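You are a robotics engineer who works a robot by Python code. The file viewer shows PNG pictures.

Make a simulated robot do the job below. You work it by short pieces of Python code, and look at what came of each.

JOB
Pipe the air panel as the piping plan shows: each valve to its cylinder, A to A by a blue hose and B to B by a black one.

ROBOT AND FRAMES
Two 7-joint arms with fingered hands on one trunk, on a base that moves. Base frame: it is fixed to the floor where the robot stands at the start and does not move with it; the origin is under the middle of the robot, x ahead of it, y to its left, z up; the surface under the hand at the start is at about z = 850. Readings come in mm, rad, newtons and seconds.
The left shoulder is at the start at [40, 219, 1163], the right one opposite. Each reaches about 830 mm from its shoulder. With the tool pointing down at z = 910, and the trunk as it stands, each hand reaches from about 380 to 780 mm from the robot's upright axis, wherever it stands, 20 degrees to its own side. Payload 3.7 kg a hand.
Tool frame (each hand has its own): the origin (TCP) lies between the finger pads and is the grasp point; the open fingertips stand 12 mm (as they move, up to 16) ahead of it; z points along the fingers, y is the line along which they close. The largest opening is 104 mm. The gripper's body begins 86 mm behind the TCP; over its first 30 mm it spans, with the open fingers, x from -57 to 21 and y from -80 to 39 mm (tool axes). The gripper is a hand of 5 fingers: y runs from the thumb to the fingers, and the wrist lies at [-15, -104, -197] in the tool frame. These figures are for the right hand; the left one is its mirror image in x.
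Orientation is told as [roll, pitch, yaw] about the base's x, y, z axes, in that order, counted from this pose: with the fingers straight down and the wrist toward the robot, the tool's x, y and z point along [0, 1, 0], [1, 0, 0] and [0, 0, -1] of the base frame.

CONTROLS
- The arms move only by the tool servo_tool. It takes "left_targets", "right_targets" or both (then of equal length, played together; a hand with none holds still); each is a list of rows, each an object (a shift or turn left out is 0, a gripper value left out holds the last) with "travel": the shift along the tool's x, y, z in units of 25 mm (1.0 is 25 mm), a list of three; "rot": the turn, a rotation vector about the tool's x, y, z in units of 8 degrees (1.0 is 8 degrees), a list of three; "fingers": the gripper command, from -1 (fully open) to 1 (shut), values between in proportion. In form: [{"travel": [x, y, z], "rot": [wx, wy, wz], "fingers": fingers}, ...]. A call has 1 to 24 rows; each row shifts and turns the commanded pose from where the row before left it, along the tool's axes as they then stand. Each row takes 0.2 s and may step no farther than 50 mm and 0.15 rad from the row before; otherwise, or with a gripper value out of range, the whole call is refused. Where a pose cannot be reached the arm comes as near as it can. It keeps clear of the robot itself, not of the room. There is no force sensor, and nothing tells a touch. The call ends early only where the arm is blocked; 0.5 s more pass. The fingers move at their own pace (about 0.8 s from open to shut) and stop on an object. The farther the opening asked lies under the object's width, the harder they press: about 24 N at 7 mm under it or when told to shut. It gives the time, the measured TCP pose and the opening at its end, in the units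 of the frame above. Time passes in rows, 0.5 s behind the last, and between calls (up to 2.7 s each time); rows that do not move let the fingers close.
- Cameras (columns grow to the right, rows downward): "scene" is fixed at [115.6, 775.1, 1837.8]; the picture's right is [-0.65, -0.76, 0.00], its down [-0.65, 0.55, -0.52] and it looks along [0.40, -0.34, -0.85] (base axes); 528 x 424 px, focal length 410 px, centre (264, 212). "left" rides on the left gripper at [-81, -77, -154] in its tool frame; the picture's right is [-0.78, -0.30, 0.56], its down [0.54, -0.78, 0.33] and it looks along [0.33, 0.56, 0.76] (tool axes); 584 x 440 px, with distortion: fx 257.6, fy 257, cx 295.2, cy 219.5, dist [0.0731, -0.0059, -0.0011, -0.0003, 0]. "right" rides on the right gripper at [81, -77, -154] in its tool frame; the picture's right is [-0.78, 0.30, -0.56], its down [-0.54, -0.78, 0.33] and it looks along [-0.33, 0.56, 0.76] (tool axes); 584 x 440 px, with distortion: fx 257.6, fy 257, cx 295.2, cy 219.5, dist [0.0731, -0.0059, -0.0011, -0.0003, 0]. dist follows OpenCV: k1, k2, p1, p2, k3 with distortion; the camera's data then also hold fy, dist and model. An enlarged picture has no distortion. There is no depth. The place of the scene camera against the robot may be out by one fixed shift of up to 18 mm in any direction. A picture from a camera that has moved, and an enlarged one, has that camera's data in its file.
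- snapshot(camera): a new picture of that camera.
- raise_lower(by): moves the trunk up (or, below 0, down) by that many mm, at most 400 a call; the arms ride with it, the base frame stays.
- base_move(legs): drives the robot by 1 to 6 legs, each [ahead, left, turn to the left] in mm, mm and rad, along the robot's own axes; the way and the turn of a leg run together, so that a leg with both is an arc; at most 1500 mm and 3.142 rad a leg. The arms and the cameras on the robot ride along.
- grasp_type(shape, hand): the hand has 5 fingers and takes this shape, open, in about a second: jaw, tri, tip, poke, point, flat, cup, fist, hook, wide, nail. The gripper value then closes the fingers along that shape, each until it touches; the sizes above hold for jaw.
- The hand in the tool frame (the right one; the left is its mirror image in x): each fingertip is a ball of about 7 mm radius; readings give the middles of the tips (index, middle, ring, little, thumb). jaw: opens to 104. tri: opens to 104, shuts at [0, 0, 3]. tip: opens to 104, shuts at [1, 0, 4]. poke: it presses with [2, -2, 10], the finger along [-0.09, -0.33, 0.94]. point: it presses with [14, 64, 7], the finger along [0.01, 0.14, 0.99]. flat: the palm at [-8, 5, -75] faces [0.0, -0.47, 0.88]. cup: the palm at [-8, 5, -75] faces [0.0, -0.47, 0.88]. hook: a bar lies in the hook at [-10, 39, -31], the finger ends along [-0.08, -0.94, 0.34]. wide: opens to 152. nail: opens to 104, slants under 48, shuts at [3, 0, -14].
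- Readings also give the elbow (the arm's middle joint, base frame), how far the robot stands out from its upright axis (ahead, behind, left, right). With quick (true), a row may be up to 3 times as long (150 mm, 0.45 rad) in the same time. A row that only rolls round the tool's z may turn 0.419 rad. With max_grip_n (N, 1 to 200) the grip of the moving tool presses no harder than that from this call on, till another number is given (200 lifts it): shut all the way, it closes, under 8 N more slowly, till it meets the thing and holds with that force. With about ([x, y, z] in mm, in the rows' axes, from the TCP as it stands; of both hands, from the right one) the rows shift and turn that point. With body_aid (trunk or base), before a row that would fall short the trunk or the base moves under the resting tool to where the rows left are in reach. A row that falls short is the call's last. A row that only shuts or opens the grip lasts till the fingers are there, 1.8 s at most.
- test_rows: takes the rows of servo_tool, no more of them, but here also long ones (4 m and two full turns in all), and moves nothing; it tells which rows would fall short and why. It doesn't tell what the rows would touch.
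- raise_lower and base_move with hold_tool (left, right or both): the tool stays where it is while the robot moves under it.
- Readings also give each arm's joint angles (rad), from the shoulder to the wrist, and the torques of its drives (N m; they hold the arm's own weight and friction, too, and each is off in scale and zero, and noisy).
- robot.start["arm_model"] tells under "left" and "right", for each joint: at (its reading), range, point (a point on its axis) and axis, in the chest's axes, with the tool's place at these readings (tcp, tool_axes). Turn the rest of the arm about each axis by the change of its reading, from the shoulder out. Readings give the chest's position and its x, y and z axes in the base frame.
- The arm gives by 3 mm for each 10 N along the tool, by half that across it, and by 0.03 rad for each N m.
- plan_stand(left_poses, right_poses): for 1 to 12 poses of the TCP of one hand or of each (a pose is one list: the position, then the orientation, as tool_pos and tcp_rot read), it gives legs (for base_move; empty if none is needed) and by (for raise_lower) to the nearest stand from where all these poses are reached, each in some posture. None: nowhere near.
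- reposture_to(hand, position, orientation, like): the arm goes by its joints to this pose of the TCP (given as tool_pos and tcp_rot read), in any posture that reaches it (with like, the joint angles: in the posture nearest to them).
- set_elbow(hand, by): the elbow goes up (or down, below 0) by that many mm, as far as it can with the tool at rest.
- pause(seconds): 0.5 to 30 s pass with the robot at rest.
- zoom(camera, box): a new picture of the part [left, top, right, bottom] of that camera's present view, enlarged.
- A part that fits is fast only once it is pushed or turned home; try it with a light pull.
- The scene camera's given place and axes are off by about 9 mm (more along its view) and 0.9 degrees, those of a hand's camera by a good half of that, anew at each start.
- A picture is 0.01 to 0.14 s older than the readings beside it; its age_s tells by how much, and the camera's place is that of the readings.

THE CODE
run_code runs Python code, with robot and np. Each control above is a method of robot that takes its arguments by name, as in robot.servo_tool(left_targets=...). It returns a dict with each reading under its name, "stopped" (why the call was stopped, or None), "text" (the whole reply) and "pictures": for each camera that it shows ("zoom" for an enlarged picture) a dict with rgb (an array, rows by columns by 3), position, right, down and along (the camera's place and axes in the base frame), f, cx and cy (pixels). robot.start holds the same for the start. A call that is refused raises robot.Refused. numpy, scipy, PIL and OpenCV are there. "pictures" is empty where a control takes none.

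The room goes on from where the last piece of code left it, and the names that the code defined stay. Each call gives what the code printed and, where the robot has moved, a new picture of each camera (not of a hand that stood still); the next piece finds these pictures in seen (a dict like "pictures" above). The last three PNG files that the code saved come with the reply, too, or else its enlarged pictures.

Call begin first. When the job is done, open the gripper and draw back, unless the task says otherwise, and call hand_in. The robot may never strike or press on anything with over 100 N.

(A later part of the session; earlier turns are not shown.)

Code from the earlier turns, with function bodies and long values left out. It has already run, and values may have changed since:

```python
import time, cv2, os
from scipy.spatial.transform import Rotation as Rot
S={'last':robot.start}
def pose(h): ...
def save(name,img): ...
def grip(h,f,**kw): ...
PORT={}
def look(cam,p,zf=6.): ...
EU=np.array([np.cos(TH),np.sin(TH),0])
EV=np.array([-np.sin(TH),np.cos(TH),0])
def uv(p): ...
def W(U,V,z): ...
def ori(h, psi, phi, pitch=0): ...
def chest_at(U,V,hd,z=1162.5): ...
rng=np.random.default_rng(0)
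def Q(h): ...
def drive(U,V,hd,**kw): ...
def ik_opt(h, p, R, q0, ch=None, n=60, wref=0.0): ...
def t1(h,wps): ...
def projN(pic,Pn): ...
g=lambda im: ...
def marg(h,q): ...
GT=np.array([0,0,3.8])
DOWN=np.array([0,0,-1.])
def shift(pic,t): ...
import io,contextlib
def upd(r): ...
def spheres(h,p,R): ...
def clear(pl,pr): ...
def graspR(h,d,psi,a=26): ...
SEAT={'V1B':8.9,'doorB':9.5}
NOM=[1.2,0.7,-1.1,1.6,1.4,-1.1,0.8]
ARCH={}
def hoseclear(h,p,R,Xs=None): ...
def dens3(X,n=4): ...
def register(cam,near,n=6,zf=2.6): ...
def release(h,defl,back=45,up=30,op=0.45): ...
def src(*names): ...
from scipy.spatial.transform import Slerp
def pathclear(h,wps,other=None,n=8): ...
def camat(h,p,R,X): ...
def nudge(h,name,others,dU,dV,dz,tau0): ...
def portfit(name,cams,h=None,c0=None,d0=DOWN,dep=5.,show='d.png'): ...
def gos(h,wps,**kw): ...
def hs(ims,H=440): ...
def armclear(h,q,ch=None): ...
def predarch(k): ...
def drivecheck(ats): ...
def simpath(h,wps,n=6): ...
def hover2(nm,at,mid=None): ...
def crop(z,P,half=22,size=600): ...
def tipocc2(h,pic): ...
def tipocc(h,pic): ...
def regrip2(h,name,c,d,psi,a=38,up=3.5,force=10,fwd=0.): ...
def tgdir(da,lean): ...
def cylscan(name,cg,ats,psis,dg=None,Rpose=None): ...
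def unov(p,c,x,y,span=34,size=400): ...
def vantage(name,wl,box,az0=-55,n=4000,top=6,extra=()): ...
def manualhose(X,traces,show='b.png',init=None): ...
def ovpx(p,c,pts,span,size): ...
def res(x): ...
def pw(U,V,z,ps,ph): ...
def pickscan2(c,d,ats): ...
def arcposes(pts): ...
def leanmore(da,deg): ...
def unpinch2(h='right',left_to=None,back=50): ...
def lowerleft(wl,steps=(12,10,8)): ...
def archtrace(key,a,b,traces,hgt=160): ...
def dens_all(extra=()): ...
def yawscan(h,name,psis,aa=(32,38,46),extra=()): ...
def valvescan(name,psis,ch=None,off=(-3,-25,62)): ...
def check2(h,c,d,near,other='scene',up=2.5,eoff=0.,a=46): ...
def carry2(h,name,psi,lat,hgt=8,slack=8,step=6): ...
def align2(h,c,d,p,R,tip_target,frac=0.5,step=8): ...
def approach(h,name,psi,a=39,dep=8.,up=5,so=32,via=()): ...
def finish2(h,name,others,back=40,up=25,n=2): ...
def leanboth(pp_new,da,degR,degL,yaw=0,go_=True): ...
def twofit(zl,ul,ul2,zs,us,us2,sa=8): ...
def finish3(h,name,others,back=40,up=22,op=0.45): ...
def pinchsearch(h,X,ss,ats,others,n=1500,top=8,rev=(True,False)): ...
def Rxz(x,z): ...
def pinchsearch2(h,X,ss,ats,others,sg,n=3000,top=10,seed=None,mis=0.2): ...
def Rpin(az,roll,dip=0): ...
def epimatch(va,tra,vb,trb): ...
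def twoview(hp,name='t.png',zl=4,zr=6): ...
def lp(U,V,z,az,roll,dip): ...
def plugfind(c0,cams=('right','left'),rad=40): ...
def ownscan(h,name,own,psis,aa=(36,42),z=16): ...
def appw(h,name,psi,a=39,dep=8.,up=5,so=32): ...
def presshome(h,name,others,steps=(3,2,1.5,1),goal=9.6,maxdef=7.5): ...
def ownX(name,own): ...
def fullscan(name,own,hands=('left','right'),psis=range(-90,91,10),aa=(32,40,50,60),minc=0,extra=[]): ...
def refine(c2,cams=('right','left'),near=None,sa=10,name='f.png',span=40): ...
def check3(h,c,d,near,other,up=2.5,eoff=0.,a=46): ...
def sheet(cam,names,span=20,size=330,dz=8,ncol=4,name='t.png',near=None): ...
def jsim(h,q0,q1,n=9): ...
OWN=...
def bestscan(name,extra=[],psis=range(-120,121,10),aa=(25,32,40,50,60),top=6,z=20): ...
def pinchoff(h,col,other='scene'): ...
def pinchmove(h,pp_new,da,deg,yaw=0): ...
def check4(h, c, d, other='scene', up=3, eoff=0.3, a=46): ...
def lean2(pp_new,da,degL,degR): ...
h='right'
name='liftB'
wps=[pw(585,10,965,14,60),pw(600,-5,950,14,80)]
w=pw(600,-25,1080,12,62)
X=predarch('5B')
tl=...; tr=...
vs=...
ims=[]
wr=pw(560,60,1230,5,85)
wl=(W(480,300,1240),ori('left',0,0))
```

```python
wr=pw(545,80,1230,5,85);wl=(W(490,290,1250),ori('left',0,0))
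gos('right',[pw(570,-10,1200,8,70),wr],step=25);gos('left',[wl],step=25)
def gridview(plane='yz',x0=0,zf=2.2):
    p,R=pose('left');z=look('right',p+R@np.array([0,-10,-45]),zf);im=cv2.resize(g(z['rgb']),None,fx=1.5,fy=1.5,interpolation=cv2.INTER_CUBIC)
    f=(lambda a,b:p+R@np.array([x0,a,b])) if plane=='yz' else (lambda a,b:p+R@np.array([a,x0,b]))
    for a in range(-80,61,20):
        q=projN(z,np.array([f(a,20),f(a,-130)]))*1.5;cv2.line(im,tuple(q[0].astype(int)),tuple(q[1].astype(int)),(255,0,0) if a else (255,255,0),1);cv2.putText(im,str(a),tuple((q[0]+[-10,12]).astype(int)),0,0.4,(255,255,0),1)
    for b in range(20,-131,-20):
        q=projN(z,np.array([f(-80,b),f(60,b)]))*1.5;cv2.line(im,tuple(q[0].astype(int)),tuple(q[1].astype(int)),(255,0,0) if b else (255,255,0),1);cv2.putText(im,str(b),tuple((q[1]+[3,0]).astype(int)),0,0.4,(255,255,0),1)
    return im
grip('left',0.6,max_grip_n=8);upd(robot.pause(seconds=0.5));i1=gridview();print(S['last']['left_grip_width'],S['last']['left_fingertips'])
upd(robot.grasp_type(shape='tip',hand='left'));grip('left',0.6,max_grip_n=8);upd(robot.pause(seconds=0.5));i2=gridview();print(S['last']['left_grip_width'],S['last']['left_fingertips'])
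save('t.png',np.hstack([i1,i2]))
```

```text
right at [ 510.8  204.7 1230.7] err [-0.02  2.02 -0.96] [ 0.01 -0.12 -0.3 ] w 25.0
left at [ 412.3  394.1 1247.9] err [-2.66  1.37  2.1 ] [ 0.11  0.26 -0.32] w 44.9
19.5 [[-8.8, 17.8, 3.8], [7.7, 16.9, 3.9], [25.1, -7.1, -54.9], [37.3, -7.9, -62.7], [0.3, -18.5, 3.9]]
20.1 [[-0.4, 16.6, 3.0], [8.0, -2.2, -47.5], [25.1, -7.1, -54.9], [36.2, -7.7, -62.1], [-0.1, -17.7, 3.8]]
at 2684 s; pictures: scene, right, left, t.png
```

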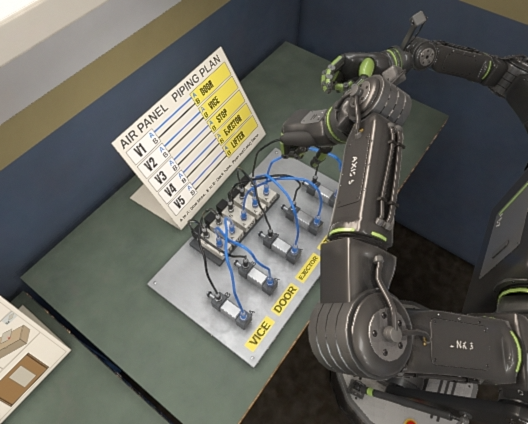

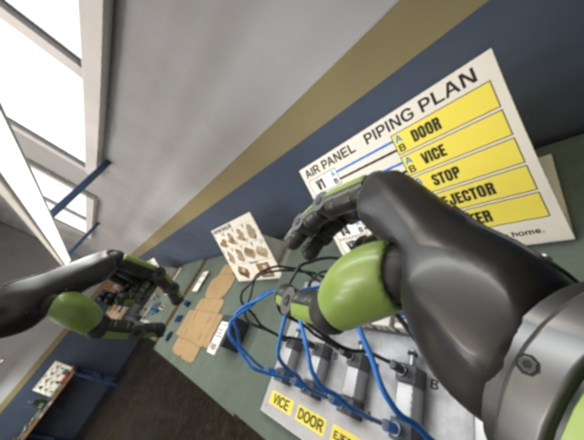

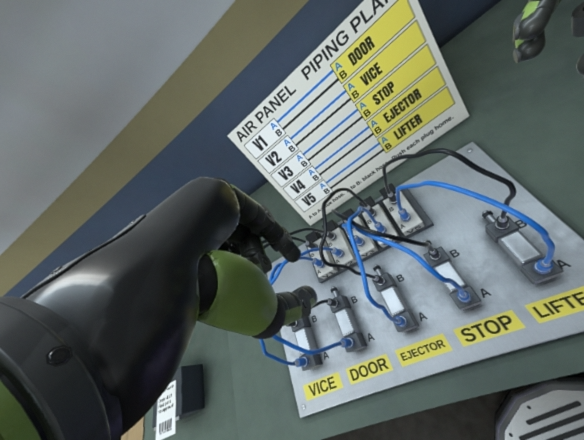

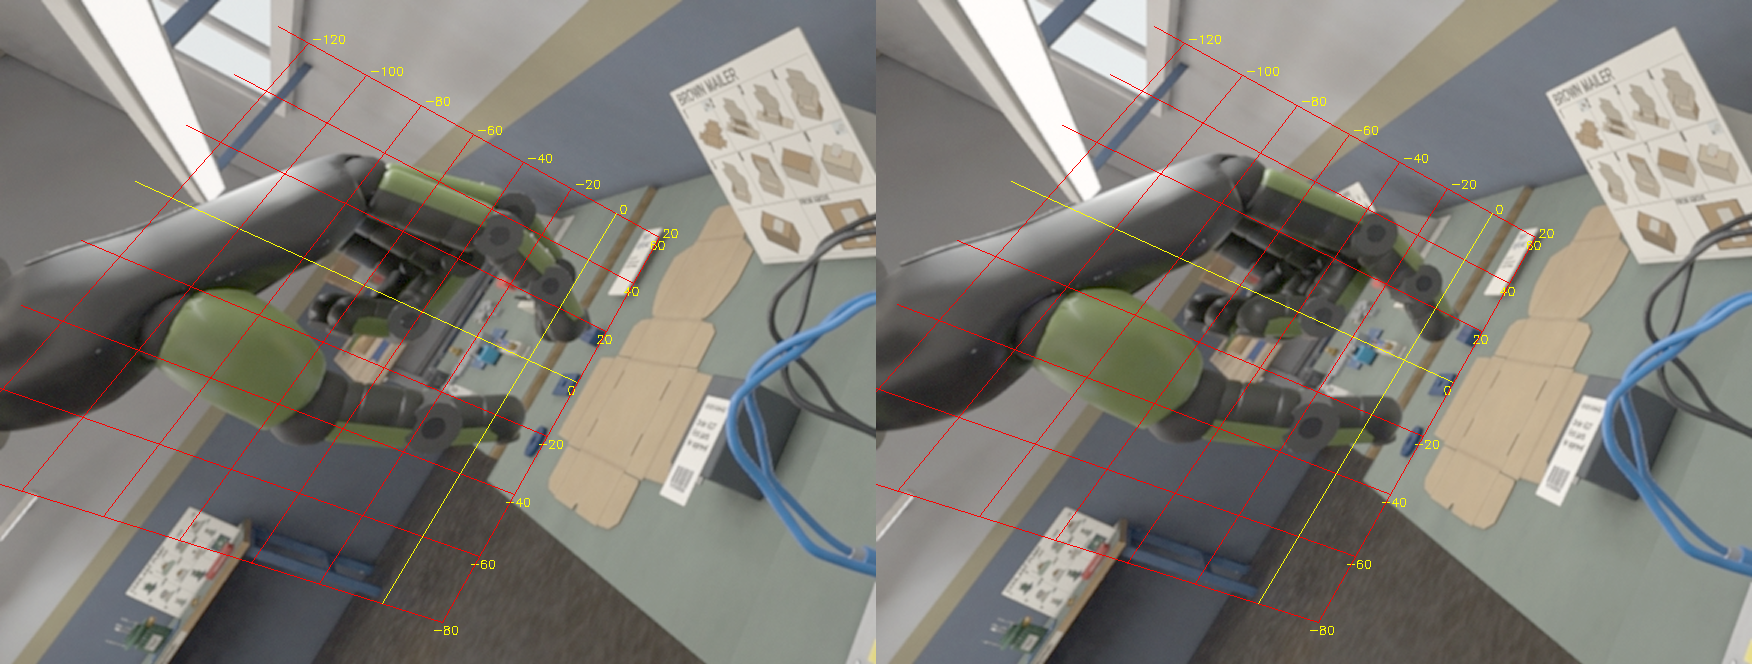

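```python
upd(robot.grasp_type(shape='tri',hand='left'));grip('left',0.6,max_grip_n=8)
def fine(h,w=20.,shape='tri'):
    k=w-20;ch=[]
    ix=(-8.8,-9,-10,-12) if shape=='tri' else (0,-2,-6,-12)
    ch.append([(ix[0],17.5+.5*k,4,7.5),(ix[1],27+.42*k,-7,8.5),(ix[2],36+.2*k,-32,9.5),(ix[3],29,-83,10.5)])
    if shape=='tri':ch.append([(8,17+.5*k,4,7.5),(8,31+.42*k,-7,8.5),(8,42+.2*k,-31,9.5),(8,29,-85,10.5)])
    else:ch.append([(8,-2,-47,7.5),(8,5,-33,8.5),(8,34,-36,9.5),(8,29,-85,10.5)])
    ch.append([(25,-7,-55,7.5),(25,3,-40,8.5),(26,30,-42,9.5),(28,28,-88,10.5)]);ch.append([(37,-8,-62,7.5),(39,0,-50,8.5),(44,25,-53,9.5),(47,26,-93,10.5)])
    ch.append([(0,-18.5-.5*k,4,7.5),(2,-31-.4*k,-16,9),(4,-44-.15*k,-60,11),(2,-30,-88,22)])
    ch.append([(0,15,-100,18),(3,-25,-125,22),(10,-55,-145,28)]);ch.append([(38,15,-102,18),(32,-25,-130,22),(20,-55,-145,28)])
    ch.append([(15,-55,-145,32),(15,-104,-197,45)]);ch.append([(-10,-85,-175,9),(-75,-82,-163,9)]);ch.append([(-87,-84,-165,24),(-87,-84,-165,24)])
    P_=[];ids=[]
    for i,c_ in enumerate(ch):
        c_=np.array(c_,float)
        for a_,b_ in zip(c_[:-1],c_[1:]):
            n=max(2,int(np.linalg.norm((b_-a_)[:3])/6));P_.append(a_+(b_-a_)*np.linspace(0,1,n)[:,None]);ids+=[i]*n
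    P_=np.vstack(P_);P_[:,0]*=(1 if h=='left' else -1);return P_,np.array(ids)
PN=['index','middle','ring','little','thumb','palmI','palmL','wrist','arm','cam']
def boxd(Pu,lo,hi):return np.linalg.norm(np.maximum(np.maximum(lo-Pu,Pu-hi),0),axis=1)
def fineclear(h,p,R,name,w=20.,shape='tri'):
    F_,ids=fine(h,w,shape);A=p+F_[:,:3]@R.T;r=F_[:,3];Au=np.c_[A@EU,A@EV,A[:,2]];best=(99,'','')
    for k_,P_ in PORT.items():
        if k_==name:continue
        dr=np.linalg.norm((A-P_)[:,:2],axis=1);dz=A[:,2]-P_[2]
        D=np.minimum(np.hypot(np.maximum(dr-7,0),np.maximum(np.maximum(dz-21,-dz-10),0)),np.hypot(np.maximum(dr-5,0),np.maximum(np.maximum(dz-32,-dz),0)))-r
        if D.min()<best[0]:best=(round(float(D.min()),1),PN[ids[D.argmin()]],k_)
    sol=np.minimum(boxd(Au,np.array([620,183,850]),np.array([712,433,902])),boxd(Au,np.array([712,190,850]),np.array([738,426,917])))
    for V_ in(518,413,307,202,97):sol=np.minimum(sol,boxd(Au,np.array([462,V_-18,850]),np.array([600,V_+18,895])))
    sol=np.minimum(sol,Au[:,2]-858)-r
    hs_=(99,'','')
    for k_,X_ in ARCH.items():
        Y_=dens3(X_);D=np.linalg.norm(A[:,None]-Y_,axis=2)-r[:,None]-3
        if k_==OWN[name]:D[(ids<2)|(ids==4)]=99
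        if D.min()<hs_[0]:hs_=(int(D.min()),PN[ids[D.min(1).argmin()]],k_)
    return best,(round(float(sol.min()),1),PN[ids[sol.argmin()]]),hs_,int((Au[:,0]+r).max())
def finescan(name,hands=('left','right'),psis=range(-110,111,10),aa=(25,32,40,48,56),top=12,shape='tri'):
    out=[]
    for h_ in hands:
        for psi in psis:
            for a in aa:
                R=graspR(h_,DOWN,psi,a);b,so,hs_,mu=fineclear(h_,PORT[name]+[0,0,17]-R@GT,R,name,shape=shape)
                if b[0]>1.5 and so[0]>1:out.append((min(hs_[0],15)+min(b[0],8),h_[0],psi,a,b,so,hs_,mu))
    out.sort(key=lambda t:-t[0]);print(name)
    for o in out[:top]:print('  ',*o[1:])
for nm in('V1A','V2B','doorB','ejB'):finescan(nm)
```

```text
V1A
   r 110 56 (4.6, 'ring', 'V1B') (4.2, 'little') (10, 'ring', '1B') 886
   r 110 48 (5.8, 'ring', 'V1B') (11.9, 'little') (5, 'thumb', '1B') 871
   l 70 25 (16.6, 'thumb', 'V2A') (14.9, 'middle') (0, 'cam', '4B') 662
   l 60 25 (16.0, 'index', 'V1B') (14.9, 'middle') (-2, 'palmL', '1B') 666
   l 80 25 (12.4, 'thumb', 'V2A') (14.9, 'middle') (-2, 'thumb', '2A') 659
   l 40 56 (14.1, 'index', 'V1B') (11.7, 'middle') (-4, 'cam', '1A') 668
   l 50 25 (13.4, 'index', 'V1B') (14.9, 'middle') (-6, 'palmL', '1B') 670
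   r -40 25 (5.9, 'ring', 'V2A') (14.9, 'middle') (-4, 'ring', '2A') 674
   r 110 40 (5.7, 'ring', 'V1B') (13.2, 'middle') (-5, 'palmI', '1B') 854
   l 80 32 (13.8, 'thumb', 'V2A') (14.1, 'middle') (-9, 'palmL', '1B') 659
   r -30 25 (5.8, 'ring', 'V2A') (14.9, 'middle') (-8, 'ring', '2A') 679
   l 0 56 (3.3, 'middle', 'V1B') (11.7, 'middle') (-6, 'wrist', '2B') 692
V2B
   r 90 56 (7.9, 'middle', 'V1B') (5.6, 'ring') (11, 'index', '1B') 905
   l -90 56 (7.8, 'middle', 'V3B') (5.6, 'ring') (11, 'index', '3B') 905
   l -90 48 (7.8, 'middle', 'V3B') (9.5, 'middle') (10, 'index', '3B') 889
   r 90 48 (7.8, 'middle', 'V1B') (9.5, 'middle') (10, 'index', '1B') 889
   r 90 40 (7.7, 'middle', 'V1B') (11.0, 'middle') (9, 'index', '1B') 871
   l -90 40 (7.6, 'middle', 'V3B') (11.0, 'middle') (9, 'index', '3B') 871
   l -90 32 (7.4, 'middle', 'V3B') (12.7, 'middle') (8, 'index', '3B') 849
   l -80 56 (5.5, 'thumb', 'V1B') (4.6, 'middle') (9, 'thumb', '1B') 884
   r 80 56 (5.4, 'thumb', 'V3B') (4.6, 'middle') (9, 'thumb', '3B') 884
   r 90 32 (7.4, 'middle', 'V1B') (12.7, 'middle') (7, 'index', '1B') 849
   l -80 48 (5.8, 'thumb', 'V1B') (6.1, 'middle') (8, 'thumb', '1B') 869
   r 80 48 (5.8, 'thumb', 'V3B') (6.1, 'middle') (8, 'thumb', '3B') 869
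doorB
   l -50 48 (14.5, 'ring', 'V1A') (11.3, 'middle') (11, 'middle', '1A') 661
   l -50 56 (11.2, 'middle', 'V1A') (5.3, 'little') (11, 'middle', '1A') 666
   l -40 56 (16.3, 'middle', 'V1A') (10.7, 'middle') (10, 'palmI', '2B') 653
   r -30 32 (21.6, 'thumb', 'doorA') (13.0, 'middle') (10, 'ring', '4B') 589
   r -40 25 (26.4, 'thumb', 'doorA') (13.8, 'middle') (8, 'cam', '1A') 587
   r -40 32 (22.1, 'thumb', 'doorA') (13.0, 'middle') (8, 'thumb', '1A') 584
   r -30 25 (24.9, 'thumb', 'doorA') (13.8, 'middle') (7, 'cam', '1A') 591
   r -50 32 (24.9, 'thumb', 'doorA') (13.0, 'middle') (5, 'thumb', '1A') 581
   r -40 40 (16.8, 'thumb', 'doorA') (12.1, 'middle') (5, 'thumb', '1A') 583
   r -40 48 (11.3, 'thumb', 'doorA') (11.3, 'middle') (4, 'thumb', '1A') 582
   r -30 40 (16.7, 'little', 'ejB') (12.1, 'middle') (4, 'palmL', '4A') 587
   l -60 40 (6.9, 'little', 'V1A') (12.1, 'middle') (3, 'ring', '1A') 668
ejB
   l 30 32 (21.7, 'thumb', 'ejA') (13.2, 'middle') (12, 'little', '1B') 589
   l 30 25 (25.0, 'thumb', 'ejA') (14.0, 'middle') (11, 'palmI', '4B') 591
   l 30 40 (16.8, 'little', 'doorB') (12.3, 'middle') (10, 'little', '1B') 587
   l 20 25 (25.2, 'thumb', 'ejA') (14.0, 'middle') (9, 'palmI', '4B') 595
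   l 10 25 (27.4, 'thumb', 'ejA') (14.0, 'middle') (8, 'palmI', '4B') 601
   l 0 25 (30.8, 'thumb', 'ejA') (14.0, 'middle') (7, 'palmI', '4B') 605
   l 10 32 (22.2, 'little', 'doorB') (13.2, 'middle') (6, 'wrist', '1A') 600
   l 40 32 (22.1, 'thumb', 'ejA') (13.2, 'middle') (6, 'thumb', '4A') 584
   l 20 32 (19.3, 'little', 'doorB') (13.2, 'middle') (5, 'little', '1B') 594
   l 40 25 (26.5, 'thumb', 'ejA') (14.0, 'middle') (5, 'thumb', '4A') 587
   l 40 40 (16.8, 'thumb', 'ejA') (12.3, 'middle') (5, 'thumb', '4A') 583
   l 40 48 (11.4, 'thumb', 'ejA') (11.5, 'middle') (4, 'thumb', '4A') 582
at 2687 s; pictures: scene
```

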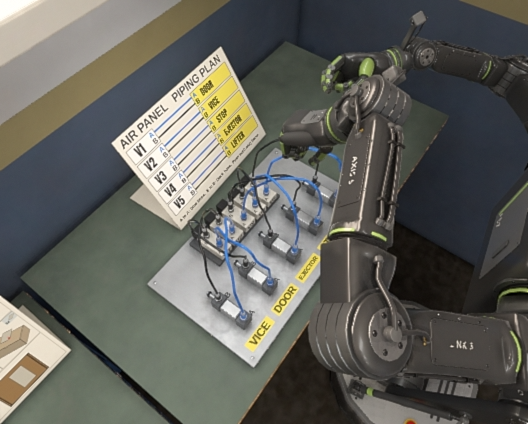

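```python
for nm in('V1B','viceB','doorA','viceA'):finescan(nm,hands=('left',),top=5,aa=(32,40,48))
cz=S['last']['chest position'][2]
T_=[('doorA','left',50,40),('viceA','left',30,40),('viceB','left',-20,44),('V1B','left',-45,44),('ejB','left',30,34),('doorB','right',-33,32),('doorB','left',-48,48),('V1A','left',65,28),('V2B','left',-86,36)]
for at in[(0,300,0),(10,400,0),(30,450,-15),(35,450,-35),(35,380,-40),(30,520,10)]:
    ch=chest_at(*at,cz);o=[]
    for nm,h_,psi,a in T_:
        R=graspR(h_,DOWN,psi,a);q,ok=ik_opt(h_,PORT[nm]+[0,0,17]-R@GT,R,np.array(NOM),ch,n=30)
        o.append('%s/%s %s'%(nm,h_[0],'%.2f/%d'%(marg(h_,q),min(armclear(h_,q,ch)[0])) if ok else '-'))
    print(at,' | '.join(o))
```

```text
V1B
   l -70 48 (14.3, 'index', 'V2B') (4.2, 'middle') (16, 'index', '2B') 844
   l -60 32 (14.9, 'index', 'V2B') (6.3, 'middle') (16, 'index', '2B') 787
   l -60 40 (16.5, 'index', 'V2B') (5.6, 'middle') (18, 'index', '2B') 800
   l -60 48 (17.7, 'index', 'V2B') (3.7, 'middle') (20, 'index', '2B') 816
   l -50 32 (17.8, 'index', 'V2B') (4.8, 'middle') (17, 'cam', '1B') 782
viceB
   l -110 32 (44.4, 'middle', 'doorB') (12.8, 'middle') (23, 'palmI', '2B') 746
   l -110 40 (41.2, 'little', 'V1A') (11.9, 'middle') (36, 'little', '1A') 766
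   l -110 48 (35.5, 'little', 'V1A') (11.1, 'middle') (36, 'little', '1A') 784
   l -100 32 (48.5, 'middle', 'doorB') (12.8, 'middle') (22, 'palmI', '2B') 734
   l -100 40 (48.4, 'middle', 'doorB') (11.9, 'middle') (36, 'ring', '2B') 755
doorA
   l 30 32 (23.5, 'little', 'viceA') (13.1, 'middle') (16, 'little', '2A') 514
   l 40 32 (31.7, 'little', 'viceA') (13.1, 'middle') (18, 'palmI', '1A') 509
   l 40 40 (28.8, 'little', 'viceA') (12.2, 'middle') (28, 'ring', '2A') 508
   l 40 48 (26.7, 'little', 'viceA') (11.4, 'middle') (27, 'ring', '2A') 506
   l 50 32 (41.9, 'ring', 'viceA') (13.1, 'middle') (19, 'palmI', '1A') 506
viceA
   l -20 32 (16.4, 'middle', 'viceB') (12.7, 'middle') (15, 'middle', '2B') 545
   l -20 40 (15.3, 'middle', 'viceB') (11.8, 'middle') (16, 'middle', '2B') 547
   l -20 48 (15.0, 'middle', 'viceB') (11.0, 'middle') (16, 'middle', '2B') 549
   l -10 32 (21.7, 'middle', 'viceB') (12.7, 'middle') (21, 'middle', '2B') 534
   l -10 40 (21.9, 'middle', 'viceB') (11.8, 'middle') (22, 'middle', '2B') 534
(0, 300, 0) doorA/l 0.37/117 | viceA/l 0.39/141 | viceB/l 0.96/128 | V1B/l - | ejB/l 0.71/49 | doorB/r 0.44/52 | doorB/l 0.49/29 | V1A/l 0.46/1 | V2B/l -
(10, 400, 0) doorA/l 0.42/117 | viceA/l 0.33/141 | viceB/l 1.11/128 | V1B/l - | ejB/l 0.54/44 | doorB/r 0.58/52 | doorB/l 0.65/30 | V1A/l 0.42/-4 | V2B/l -
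(30, 450, -15) doorA/l 0.37/117 | viceA/l 0.13/141 | viceB/l 0.78/128 | V1B/l - | ejB/l 0.42/32 | doorB/r 0.60/52 | doorB/l 0.94/30 | V1A/l 0.26/-21 | V2B/l -
(35, 450, -35) doorA/l 0.16/117 | viceA/l - | viceB/l 0.55/128 | V1B/l 0.87/72 | ejB/l 0.28/13 | doorB/r 0.23/52 | doorB/l 0.90/30 | V1A/l 0.12/-35 | V2B/l -
(35, 380, -40) doorA/l - | viceA/l - | viceB/l 0.63/128 | V1B/l 0.78/61 | ejB/l 0.24/48 | doorB/r - | doorB/l 0.85/30 | V1A/l 0.14/-33 | V2B/l -
(30, 520, 10) doorA/l 0.22/117 | viceA/l 0.52/141 | viceB/l 0.73/128 | V1B/l - | ejB/l - | doorB/r 0.40/52 | doorB/l - | V1A/l - | V2B/l -
at 2687 s; pictures: none, as the robot has not moved
```

```python
drivecheck([(15,250,4),(0,340,0)])
drive(0,340,0)
def lowvant(h_,targets,box,n=3000,top=6,minz=885,other=None,maxel=28):
    out=[];o_='left' if h_=='right' else 'right';Xs=np.vstack([dens3(x) for x in dens_all()])
    for i in range(n):
        x=rng.uniform(box[0],box[1]);w=(W(*x[:3]),ori(h_,x[3],x[4],x[5]));A,r=spheres(h_,*w)
        if ((A[:,2]-r)[(A@EU+r)>345]).min(initial=1e9)<minz:continue
        sc=0;inf=[]
        for nm in targets:
            u,o,D=camat(h_,*w,PORT[nm]);ux=u[0] if h_=='right' else 590-u[0]
            if not(45<ux<262 and 45<u[1]<395):sc=1e9;break
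            v=o-uv(PORT[nm]);el=np.degrees(np.arctan2(v[2],np.hypot(v[0],v[1])));cam=W(*o);t_=(PORT[nm]+[0,0,1]-cam)/D
            rel_=Xs-cam;al=rel_@t_;m=(al>20)&(al<D-22);occ=np.linalg.norm(rel_[m]-al[m,None]*t_,axis=1).min() if m.any() else 99
            sc+=D/25+max(el-15,0)/2+max(11-occ,0)*1.5+1e3*(el>maxel);inf.append((nm,int(D),int(el),int(occ)))
        if sc>500:continue
        hc=hoseclear(h_,*w).min()
        if hc<25:continue
        if other is not None and min((clear(o2,w)[0] if h_=='right' else clear(w,o2)[0]) for o2 in other)<40:continue
        out.append((sc,x,w,inf,hc))
    out.sort(key=lambda t:t[0]);res=[]
    for t in out[:60]:
        q,ok=ik_opt(h_,*t[2],np.array(NOM),n=30)
        if ok and marg(h_,q)>0.25 and min(armclear(h_,q)[0])>30:
            print(t[1].round(),t[3],'hoses',t[4],'marg %.2f'%marg(h_,q),q.round(1),armclear(h_,q));res.append(t[2])
            if len(res)>=top:break
    return res
ol=[(PORT[nm]+[0,0,17]-graspR('left',DOWN,ps,40)@GT,graspR('left',DOWN,ps,40)) for nm,ps in(('doorA',40),('viceA',20))]
vv=lowvant('right',['doorA','viceA'],([350,200,930,-40,55,-45],[440,360,1010,30,100,20]),other=ol)
```

```text
(15, 250, 4) [('left', [480.0, 347.0, 1251.0], 'minV', 236, 'arm', 316, 'hand', 168), ('right', [518.0, 134.0, 1231.0], 'minV', -321, 'arm', 204, 'hand', 98)]
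(0, 340, 0) [('left', [470.0, 405.0, 1251.0], 'minV', 300, 'arm', 321, 'hand', 147), ('right', [494.0, 189.0, 1231.0], 'minV', -243, 'arm', 183, 'hand', 97)]
base [ -1.25 336.72] 0.1 None
[405. 329. 943. -30.  75. -40.] [('doorA', 295, 15, 85), ('viceA', 354, 13, 78)] hoses 48 marg 0.60 [-0.3  0.2 -0.5  1.9  0.7  0.3  0.2] ([412, 206], [-28, 55, 924])
[433. 300. 948. -28.  71. -40.] [('doorA', 287, 18, 72), ('viceA', 355, 15, 70)] hoses 25 marg 0.57 [-0.2  0.3 -0.4  1.9  0.8  0.2  0.1] ([407, 179], [-15, 46, 924])
[377. 334. 939. -30.  79. -42.] [('doorA', 318, 11, 95), ('viceA', 374, 9, 81)] hoses 73 marg 0.62 [-0.2  0.4 -0.7  1.9  0.8  0.5  0.2] ([408, 229], [-15, 15, 932])
[417. 273. 933. -28.  72. -41.] [('doorA', 312, 13, 84), ('viceA', 383, 11, 68)] hoses 37 marg 0.58 [-0.2  0.5 -0.6  1.9  1.   0.4  0.1] ([406, 199], [-6, -16, 943])
[403. 276. 949. -35.  67. -44.] [('doorA', 310, 16, 78), ('viceA', 371, 13, 76)] hoses 59 marg 0.41 [ 0.   0.6 -1.   2.  -1.6 -0.9  2.6] ([378, 224], [55, -62, 966])
[405. 268. 940. -33.  72. -45.] [('doorA', 318, 12, 88), ('viceA', 385, 10, 72)] hoses 52 marg 0.56 [-0.3  0.3 -0.4  2.   0.7  0.4  0.2] ([417, 216], [-44, 24, 936])
at 2689 s; pictures: scene, right, left
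```

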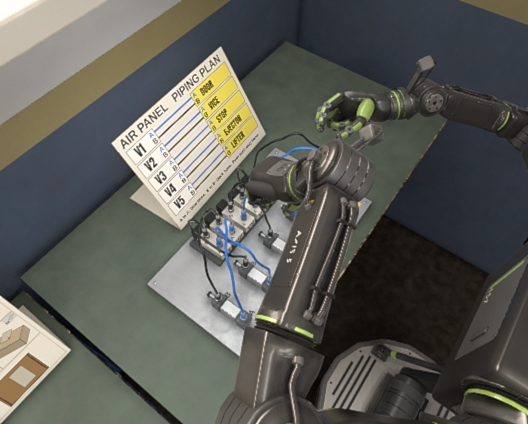

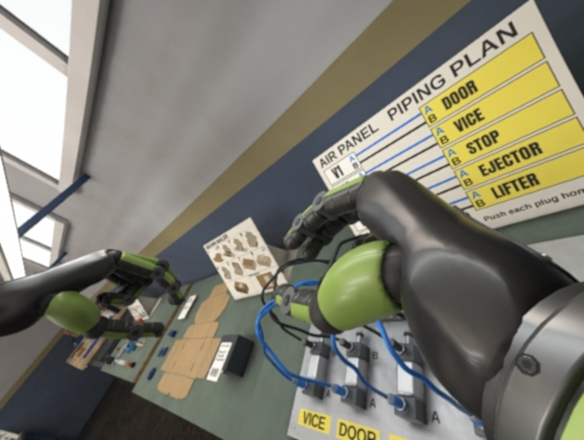

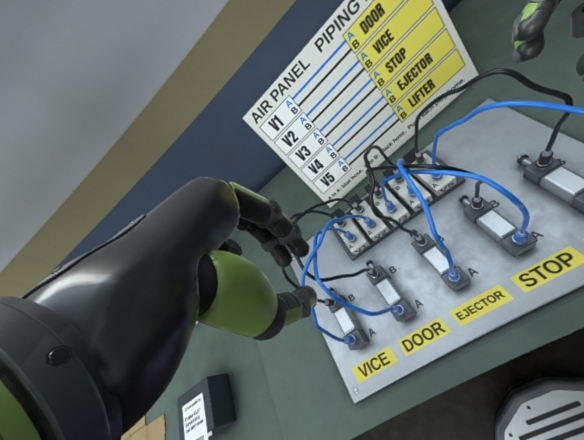

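```python
vv=lowvant('right',['doorA','viceA'],([370,220,935,-18,58,-28],[430,340,1000,15,90,5]),other=ol)
for v_ in vv[:3]:
    wps=[(W(410,215,1200),ori('right',0,75,-10)),(W(400,240,1060),ori('right',-5,72,-15)),v_];print(t1('right',wps)[:90],pathclear('right',wps),simpath('right',wps))
```

```text
[408. 270. 961. -13.  85. -28.] [('doorA', 352, 17, 66), ('viceA', 436, 14, 53)] hoses 26 marg 0.62 [ 0.2  0.8 -1.   1.9  1.   0.5  0.8] ([370, 152], [90, -111, 1012])
[397. 314. 935. -15.  65. -28.] [('doorA', 313, 22, 59), ('viceA', 379, 18, 69)] hoses 53 marg 0.42 [-0.2  0.4 -0.5  2.1 -0.4 -0.2  1.5] ([408, 196], [-13, 1, 937])
[406. 294. 947. -16.  73. -28.] [('doorA', 327, 20, 65), ('viceA', 401, 17, 62)] hoses 43 marg 0.48 [-0.1  0.6 -0.6  2.   1.5  0.2 -0.1] ([397, 181], [22, -51, 959])
[373. 267. 940. -13.  73. -26.] [('doorA', 366, 17, 77), ('viceA', 442, 14, 63)] hoses 64 marg 0.44 [ 0.1  0.9 -1.   2.1  1.5  0.5  0.1] ([391, 204], [63, -126, 1024])
[401. 272. 935. -12.  80. -13.] [('doorA', 347, 19, 65), ('viceA', 431, 15, 52)] hoses 38 marg 0.54 [ 0.1  0.9 -0.9  2.   1.4  0.3  0.5] ([380, 166], [75, -114, 1012])
[414. 290. 936. -13.  63. -27.] [('doorA', 315, 23, 53), ('viceA', 388, 18, 61)] hoses 36 marg 0.43 [-0.2  0.5 -0.5  2.1 -0.1 -0.2  1.3] ([402, 177], [7, -26, 946])
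every row is in reach [(172, 94), (172, 41), (227, 26)] [(0.18, 184, 249, [102, -191, 1174]), (0.15, 170, 264, [65, -150, 1056]), (0.25, 151, 348, [39, -71, 972])]
every row is in reach [(172, 94), (172, 41), (227, 38)] [(0.18, 184, 249, [102, -191, 1174]), (0.15, 170, 264, [65, -150, 1056]), (0.2, 170, 320, [-21, 14, 934])]
every row is in reach [(172, 94), (172, 41), (227, 36)] [(0.18, 184, 249, [102, -191, 1174]), (0.15, 170, 264, [65, -150, 1056]), (0.22, 167, 340, [-3, -19, 944])]
at 2689 s; pictures: scene
```

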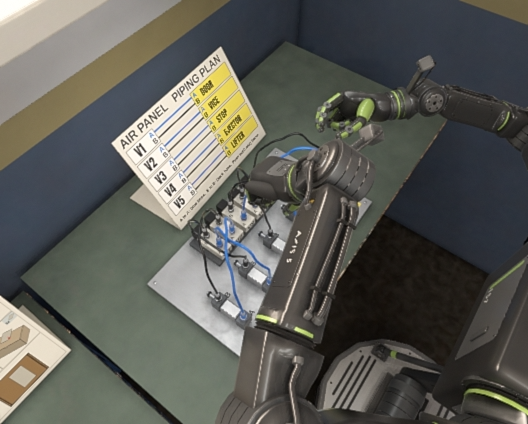

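```python
wv=(W(402,272,952),ori('right',-12,82,-22))
wps=[(W(410,215,1200),ori('right',0,75,-10)),(W(398,240,1060),ori('right',-6,78,-18)),wv];print(t1('right',wps)[:90],pathclear('right',wps),simpath('right',wps))
gos('right',wps,step=22,rstep=0.09);print(Q('right').round(2),uv(np.array(S['last']['right_elbow'])))
sheet('right',['doorA','viceA','doorB','viceB','ejA','ejB','V1A','V2A'])
```

```text
every row is in reach [(172, 94), (172, 41), (228, 32)] [(0.18, 184, 249, [102, -191, 1174]), (0.16, 165, 264, [56, -144, 1045]), (0.29, 158, 365, [35, -79, 978])]
right at [328.  356.5 952.7] err [ 0.19  1.11 -0.7 ] [0.01 0.17 0.12] w 25.0
[-0.08  0.71 -0.62  1.95  0.52  0.26  1.17] [ 36.71 -80.78 982.5 ]
at 2693 s; pictures: scene, right, t.png
```

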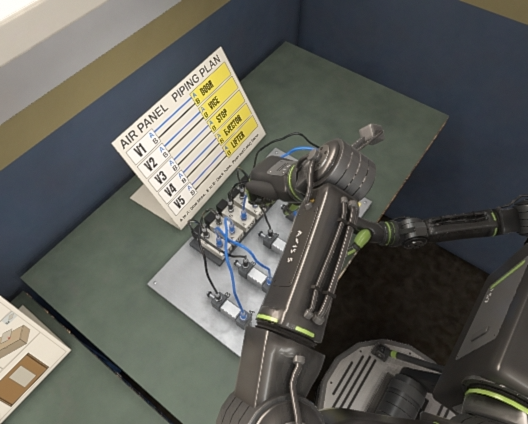

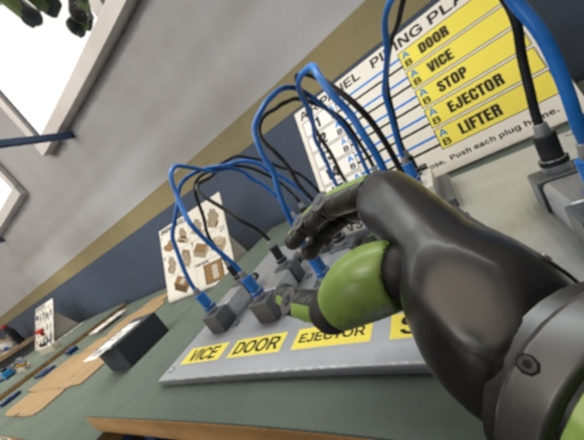

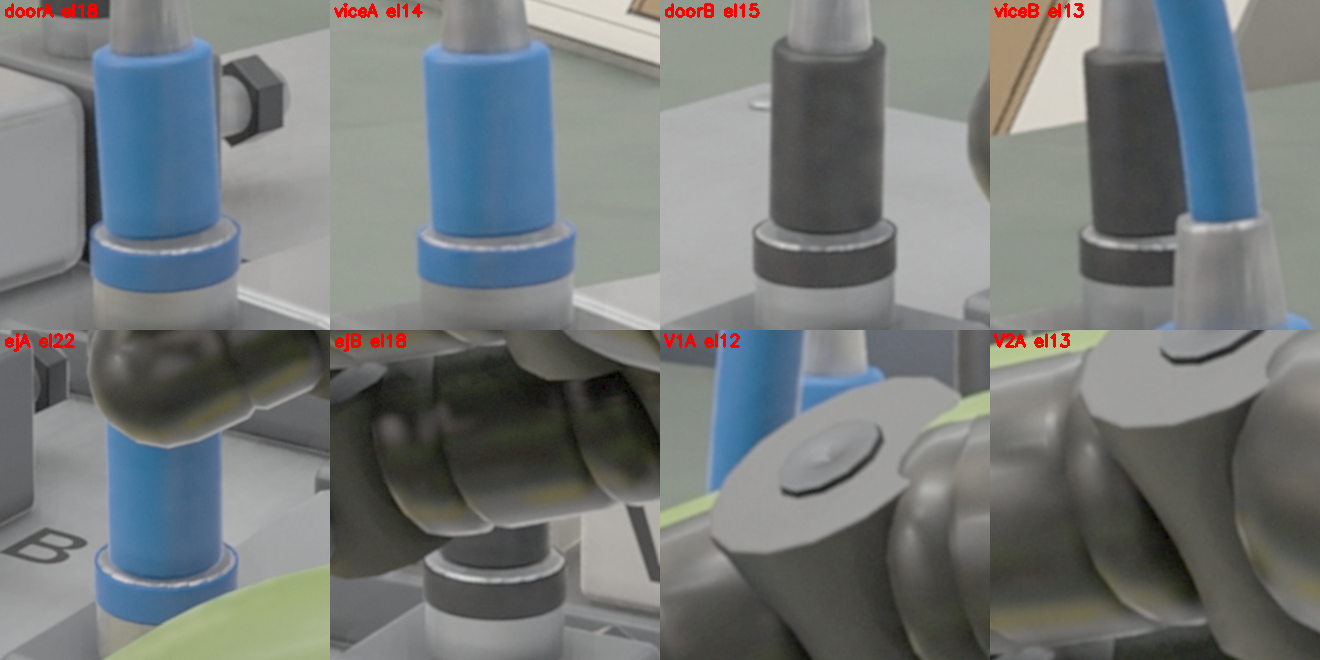

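```python
def finepath(h_,wps,name,n=6,w=20.,cur=None):
    cur=cur or pose(h_);res=[]
    for w_ in wps:
        sl=Slerp([0,1],Rot.from_matrix([cur[1],w_[1]]));L_=[fineclear(h_,cur[0]+(w_[0]-cur[0])*t,sl(t).as_matrix(),name,w) for t in np.linspace(0,1,n+1)[1:]]
        res.append((min(x[0] for x in L_),min(x[1] for x in L_),min(x[2] for x in L_)));cur=w_
    for r_,w_ in zip(res,wps):print('  ',uv(w_[0]).round().astype(int).tolist(),r_)
h='left';name='doorA';psi=48
wps=[(W(410,440,1160),ori('left',20,25)),(W(410,460,1020),ori('left',45,38))]+appw(h,name,psi,40)
print(t1(h,wps)[:100],simpath(h,wps),[x[0] for x in pathclear(h,wps)]);finepath(h,wps,name,w=25)
```

```text
left hand would fall short: row 2 (row 2: joint 4 at its end (1 is at the shoulder); short by 66.0 m [(0.15, 279, 334, [234, 785, 1321]), (-1.0, 200, 300, [275, 763, 1212]), (-1.0, 168, 279, [278, 752, 1170]), (0.15, 143, 264, [290, 733, 1159]), (0.15, 129, 250, [296, 721, 1153])] [236, 169, 139, 117, 104]
   [410, 440, 1160] ((99, '', ''), (253.8, 'middle'), (99, '', ''))
   [410, 460, 1020] ((93.5, 'middle', 'viceA'), (118.6, 'middle'), (62, 'middle', '2A'))
   [435, 452, 958] ((38.5, 'middle', 'viceA'), (57.8, 'middle'), (29, 'middle', '2A'))
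   [453, 436, 939] ((30.1, 'middle', 'viceA'), (34.7, 'middle'), (24, 'middle', '2A'))
   [465, 425, 928] ((29.6, 'middle', 'viceA'), (20.0, 'middle'), (26, 'middle', '2A'))
at 2693 s; pictures: scene
```

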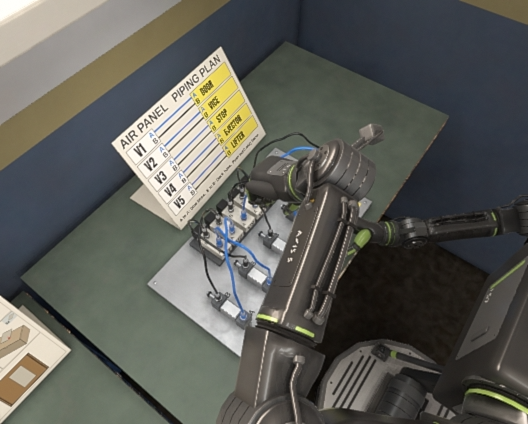

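```python
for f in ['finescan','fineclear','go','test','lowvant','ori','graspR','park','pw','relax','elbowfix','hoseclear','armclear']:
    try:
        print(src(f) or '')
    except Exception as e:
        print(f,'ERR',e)
r=robot.snapshot(camera='scene');save('s.png',r['pictures']['scene']['rgb'])
sheet('right',['viceA','doorA','viceB','doorB'])
```

```text
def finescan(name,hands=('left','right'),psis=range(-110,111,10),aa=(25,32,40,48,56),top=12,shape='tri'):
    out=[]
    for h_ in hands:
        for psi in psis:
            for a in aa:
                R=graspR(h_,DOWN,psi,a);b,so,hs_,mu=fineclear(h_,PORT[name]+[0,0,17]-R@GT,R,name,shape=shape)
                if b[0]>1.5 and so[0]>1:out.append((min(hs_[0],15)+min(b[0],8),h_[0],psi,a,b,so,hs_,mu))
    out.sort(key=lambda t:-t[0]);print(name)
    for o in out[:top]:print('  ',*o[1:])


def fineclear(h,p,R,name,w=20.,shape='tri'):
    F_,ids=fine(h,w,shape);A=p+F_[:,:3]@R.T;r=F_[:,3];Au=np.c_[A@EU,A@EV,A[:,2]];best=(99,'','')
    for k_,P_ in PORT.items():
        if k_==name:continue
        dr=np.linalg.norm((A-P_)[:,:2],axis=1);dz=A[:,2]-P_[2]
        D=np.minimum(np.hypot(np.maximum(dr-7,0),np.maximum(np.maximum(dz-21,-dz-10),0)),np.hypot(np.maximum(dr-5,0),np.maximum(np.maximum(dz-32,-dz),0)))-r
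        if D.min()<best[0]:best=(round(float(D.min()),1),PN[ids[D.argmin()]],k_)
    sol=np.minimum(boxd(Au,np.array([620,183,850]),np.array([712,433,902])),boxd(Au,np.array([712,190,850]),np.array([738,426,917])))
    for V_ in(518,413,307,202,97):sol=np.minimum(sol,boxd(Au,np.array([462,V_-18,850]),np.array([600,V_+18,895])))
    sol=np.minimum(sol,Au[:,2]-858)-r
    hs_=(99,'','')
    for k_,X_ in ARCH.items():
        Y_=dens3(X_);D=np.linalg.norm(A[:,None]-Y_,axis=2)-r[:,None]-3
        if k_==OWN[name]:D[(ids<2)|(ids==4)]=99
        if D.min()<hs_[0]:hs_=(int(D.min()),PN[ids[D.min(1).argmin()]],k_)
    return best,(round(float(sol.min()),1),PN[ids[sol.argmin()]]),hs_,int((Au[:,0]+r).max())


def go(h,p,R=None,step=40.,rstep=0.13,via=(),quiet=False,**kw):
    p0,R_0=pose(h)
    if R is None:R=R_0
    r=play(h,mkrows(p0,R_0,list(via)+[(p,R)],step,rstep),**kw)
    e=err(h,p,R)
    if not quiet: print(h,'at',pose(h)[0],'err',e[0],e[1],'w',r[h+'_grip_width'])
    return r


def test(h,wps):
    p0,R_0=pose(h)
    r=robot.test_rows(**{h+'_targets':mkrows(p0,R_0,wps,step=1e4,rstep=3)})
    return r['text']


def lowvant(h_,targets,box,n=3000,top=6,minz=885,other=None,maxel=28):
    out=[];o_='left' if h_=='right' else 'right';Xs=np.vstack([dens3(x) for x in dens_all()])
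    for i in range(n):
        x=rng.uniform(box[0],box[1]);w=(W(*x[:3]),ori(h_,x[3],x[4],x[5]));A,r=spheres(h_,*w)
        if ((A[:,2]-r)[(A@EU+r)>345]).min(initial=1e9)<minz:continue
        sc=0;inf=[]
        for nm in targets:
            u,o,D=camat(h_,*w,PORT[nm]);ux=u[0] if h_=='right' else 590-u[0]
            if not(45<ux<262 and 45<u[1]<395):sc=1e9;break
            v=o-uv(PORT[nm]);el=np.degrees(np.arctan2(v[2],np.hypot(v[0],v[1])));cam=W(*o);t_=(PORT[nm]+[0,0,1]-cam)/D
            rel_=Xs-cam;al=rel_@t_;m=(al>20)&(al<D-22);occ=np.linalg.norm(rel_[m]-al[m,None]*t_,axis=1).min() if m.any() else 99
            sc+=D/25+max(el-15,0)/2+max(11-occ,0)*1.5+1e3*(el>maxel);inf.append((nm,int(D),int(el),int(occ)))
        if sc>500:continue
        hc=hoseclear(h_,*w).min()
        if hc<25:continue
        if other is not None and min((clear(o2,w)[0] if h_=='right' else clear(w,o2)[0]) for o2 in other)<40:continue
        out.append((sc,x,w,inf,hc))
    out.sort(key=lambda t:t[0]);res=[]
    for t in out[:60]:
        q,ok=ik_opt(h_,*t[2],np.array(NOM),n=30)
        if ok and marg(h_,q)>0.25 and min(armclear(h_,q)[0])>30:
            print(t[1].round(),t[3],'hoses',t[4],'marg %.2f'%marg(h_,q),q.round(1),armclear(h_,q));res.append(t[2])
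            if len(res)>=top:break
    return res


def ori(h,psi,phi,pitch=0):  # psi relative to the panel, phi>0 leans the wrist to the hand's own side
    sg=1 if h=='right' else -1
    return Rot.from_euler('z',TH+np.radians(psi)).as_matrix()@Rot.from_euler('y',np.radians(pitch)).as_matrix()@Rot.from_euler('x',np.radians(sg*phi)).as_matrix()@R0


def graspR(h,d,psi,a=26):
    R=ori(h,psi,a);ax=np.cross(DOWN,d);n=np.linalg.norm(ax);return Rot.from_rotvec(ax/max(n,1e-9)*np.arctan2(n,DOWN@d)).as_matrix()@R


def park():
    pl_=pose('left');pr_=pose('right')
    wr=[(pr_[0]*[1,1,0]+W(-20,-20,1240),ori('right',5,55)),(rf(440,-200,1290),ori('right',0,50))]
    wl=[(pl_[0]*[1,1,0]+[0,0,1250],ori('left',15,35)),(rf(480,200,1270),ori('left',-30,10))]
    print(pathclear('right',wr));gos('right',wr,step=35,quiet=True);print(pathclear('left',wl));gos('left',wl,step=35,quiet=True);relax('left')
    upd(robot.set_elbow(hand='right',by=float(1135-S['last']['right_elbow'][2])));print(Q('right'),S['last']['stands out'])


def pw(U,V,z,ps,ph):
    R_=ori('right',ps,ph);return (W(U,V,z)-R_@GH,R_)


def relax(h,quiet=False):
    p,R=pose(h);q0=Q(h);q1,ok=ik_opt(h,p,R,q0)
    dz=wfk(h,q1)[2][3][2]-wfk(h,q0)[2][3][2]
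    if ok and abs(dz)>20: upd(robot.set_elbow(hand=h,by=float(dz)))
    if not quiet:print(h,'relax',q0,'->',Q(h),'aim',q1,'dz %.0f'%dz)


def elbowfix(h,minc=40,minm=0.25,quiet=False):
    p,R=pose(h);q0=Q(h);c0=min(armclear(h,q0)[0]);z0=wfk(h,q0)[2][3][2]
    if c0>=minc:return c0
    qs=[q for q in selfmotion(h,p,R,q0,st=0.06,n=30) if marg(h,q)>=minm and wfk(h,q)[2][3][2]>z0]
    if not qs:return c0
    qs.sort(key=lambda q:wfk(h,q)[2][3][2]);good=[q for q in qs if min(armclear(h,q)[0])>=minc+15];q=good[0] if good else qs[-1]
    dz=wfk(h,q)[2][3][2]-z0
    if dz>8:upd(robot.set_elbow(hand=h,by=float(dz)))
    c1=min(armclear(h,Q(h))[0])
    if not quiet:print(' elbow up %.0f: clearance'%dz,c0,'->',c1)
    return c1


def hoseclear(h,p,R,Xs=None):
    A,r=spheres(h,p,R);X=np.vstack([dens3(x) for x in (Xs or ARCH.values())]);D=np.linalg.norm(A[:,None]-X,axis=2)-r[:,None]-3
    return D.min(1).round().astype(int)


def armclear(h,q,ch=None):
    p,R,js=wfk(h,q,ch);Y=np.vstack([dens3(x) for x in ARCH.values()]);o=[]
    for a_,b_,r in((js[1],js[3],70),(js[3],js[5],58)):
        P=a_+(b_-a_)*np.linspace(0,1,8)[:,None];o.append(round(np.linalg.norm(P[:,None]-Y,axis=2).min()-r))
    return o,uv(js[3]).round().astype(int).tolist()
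at 2693 s; pictures: s.png, t.png
```

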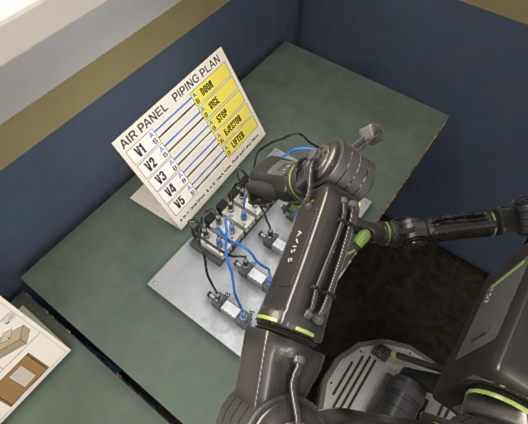

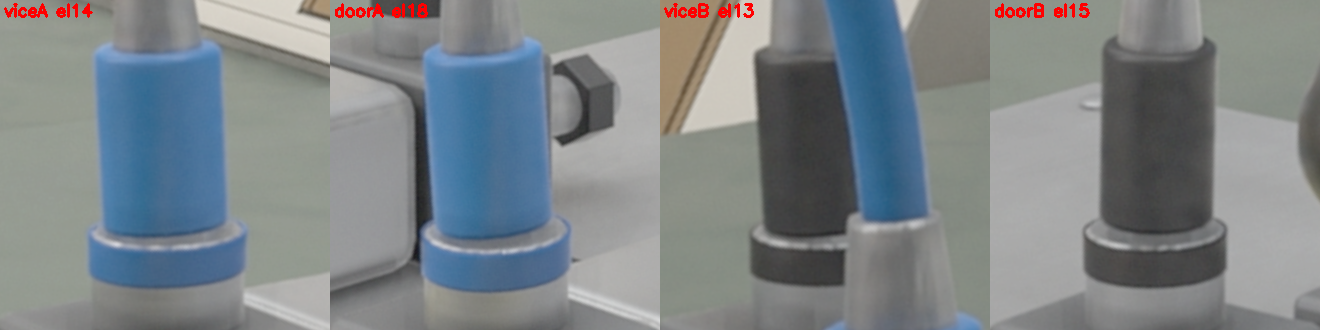

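```python
for nm,psi,a in (('doorA',30,40),('doorA',35,40),('viceA',0,40),('viceA',15,40),('viceA',-10,40)):
    ap=appw('left',nm,psi,a)
    print(nm,psi,a,[uv(w[0]).round().tolist() for w in ap])
    if nm=='doorA':
        wps=[(W(440,450,1180),ori('left',15,25)),(W(430,462,1030),ori('left',psi,38))]+ap
    else:
        wps=[(W(460,560,1200),ori('left',psi,25)),(W(465,590,1030),ori('left',psi,38))]+ap
    print(t1('left',wps));print(simpath('left',wps));print(pathclear('left',wps));finepath('left',wps,nm,w=25)
```

```text
doorA 30 40 [[449.0, 464.0, 958.0], [462.0, 442.0, 939.0], [470.0, 429.0, 928.0]]
every row is in reach
[(0.28, 275, 349, [226, 794, 1315]), (0.05, 201, 325, [223, 810, 1224]), (0.07, 162, 314, [226, 805, 1186]), (0.22, 137, 294, [248, 784, 1172]), (0.3, 122, 283, [260, 770, 1164])]
[(260, 93), (176, 34), (163, 7), (140, 1), (127, 2)]
   [440, 450, 1180] ((99, '', ''), (272.1, 'middle'), (99, '', ''))
   [430, 462, 1030] ((93.2, 'middle', 'viceA'), (123.0, 'middle'), (39, 'middle', '2A'))
   [449, 464, 958] ((25.5, 'middle', 'viceA'), (52.3, 'middle'), (2, 'middle', '2A'))
   [462, 442, 939] ((19.0, 'ring', 'viceA'), (36.1, 'middle'), (3, 'middle', '2A'))
   [470, 429, 928] ((14.6, 'little', 'viceA'), (19.8, 'middle'), (12, 'ring', '2A'))
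doorA 35 40 [[445.0, 461.0, 958.0], [459.0, 441.0, 939.0], [468.0, 428.0, 928.0]]
every row is in reach
[(0.28, 275, 349, [226, 794, 1315]), (-1.0, 200, 322, [239, 799, 1226]), (0.06, 164, 304, [241, 793, 1185]), (0.19, 139, 287, [261, 771, 1172]), (0.28, 124, 276, [272, 757, 1164])]
[(260, 93), (176, 34), (156, 16), (135, 9), (121, 3)]
   [440, 450, 1180] ((99, '', ''), (272.1, 'middle'), (99, '', ''))
   [430, 462, 1030] ((93.0, 'middle', 'viceA'), (122.9, 'middle'), (42, 'middle', '2A'))
   [445, 461, 958] ((27.7, 'middle', 'viceA'), (53.0, 'middle'), (9, 'middle', '2A'))
   [459, 441, 939] ((23.5, 'ring', 'viceA'), (35.9, 'middle'), (9, 'middle', '2A'))
   [468, 428, 928] ((21.7, 'little', 'viceA'), (20.0, 'middle'), (17, 'middle', '2A'))
viceA 0 40 [[479.0, 578.0, 958.0], [479.0, 553.0, 939.0], [479.0, 537.0, 928.0]]
every row is in reach
[(0.51, 307, 364, [153, 845, 1275]), (0.46, 238, 462, [107, 863, 1225]), (0.55, 194, 448, [138, 853, 1207]), (0.64, 168, 424, [156, 846, 1200]), (0.63, 152, 409, [165, 841, 1190])]
[(300, 124), (302, 65), (284, 39), (261, 15), (246, 4)]
   [460, 560, 1200] ((99, '', ''), (292.0, 'middle'), (99, '', ''))
   [465, 590, 1030] ((99, '', ''), (132.0, 'middle'), (91, 'index', '2B'))
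   [479, 578, 958] ((66.9, 'index', 'viceB'), (63.6, 'middle'), (60, 'index', '2B'))
   [479, 553, 939] ((45.1, 'index', 'viceB'), (33.6, 'middle'), (43, 'index', '2B'))
   [479, 537, 928] ((35.7, 'index', 'viceB'), (17.6, 'middle'), (35, 'index', '2B'))
viceA 15 40 [[464.0, 576.0, 958.0], [470.0, 552.0, 939.0], [474.0, 536.0, 928.0]]
every row is in reach
[(0.41, 306, 363, [156, 843, 1285]), (0.33, 233, 462, [98, 865, 1227]), (0.37, 197, 437, [120, 859, 1208]), (0.43, 170, 414, [143, 850, 1194]), (0.45, 154, 401, [157, 844, 1184])]
[(300, 124), (302, 65), (279, 39), (257, 15), (244, 4)]
   [460, 560, 1200] ((99, '', ''), (292.5, 'middle'), (99, '', ''))
   [465, 590, 1030] ((99, '', ''), (133.2, 'thumb'), (94, 'index', '2B'))
   [464, 576, 958] ((78.9, 'index', 'viceB'), (62.7, 'thumb'), (75, 'index', '2B'))
   [470, 552, 939] ((56.0, 'index', 'viceB'), (35.6, 'middle'), (54, 'index', '2B'))
   [474, 536, 928] ((43.0, 'index', 'viceB'), (18.7, 'middle'), (44, 'index', '2B'))
viceA -10 40 [[489.0, 577.0, 958.0], [485.0, 552.0, 939.0], [482.0, 536.0, 928.0]]
every row is in reach
[(0.57, 307, 365, [158, 844, 1271]), (0.57, 239, 462, [121, 859, 1220]), (0.68, 192, 451, [157, 845, 1194]), (0.74, 166, 426, [168, 840, 1189]), (0.77, 150, 411, [176, 835, 1186])]
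[(300, 124), (302, 65), (286, 39), (262, 15), (247, 4)]
   [460, 560, 1200] ((99, '', ''), (291.6, 'middle'), (99, '', ''))
   [465, 590, 1030] ((99, '', ''), (130.6, 'middle'), (88, 'index', '2B'))
   [489, 577, 958] ((58.6, 'index', 'viceB'), (60.9, 'middle'), (50, 'index', '2B'))
   [485, 552, 939] ((38.1, 'index', 'viceB'), (31.8, 'middle'), (35, 'index', '2B'))
   [482, 536, 928] ((28.9, 'middle', 'viceB'), (17.3, 'middle'), (27, 'index', '2B'))
at 2693 s; pictures: scene
```

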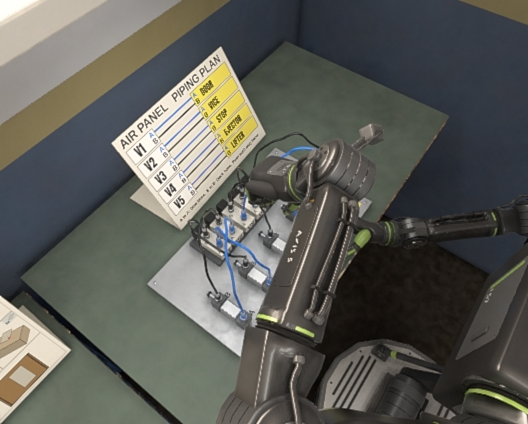

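```python
grip('left',0.5,max_grip_n=10)
wps=[(W(460,560,1200),ori('left',0,25)),(W(465,590,1030),ori('left',0,38))]+appw('left','viceA',0,40)
gos('left',wps[:2],step=30,quiet=True);gos('left',wps[2:],step=10,rstep=0.06)
c,d=portfit('viceA',['left','right'],'left',dep=9)
```

```text
left at [341.  633.8 927.9] err [ 0.93 -0.84  0.09] [ 0.09 -0.16 -0.03] w 25.0
viceA depth 8.7 tilt [ 1.4 -1.9] [0.47, 0.37]
at 2701 s; pictures: scene, left, d.png
```

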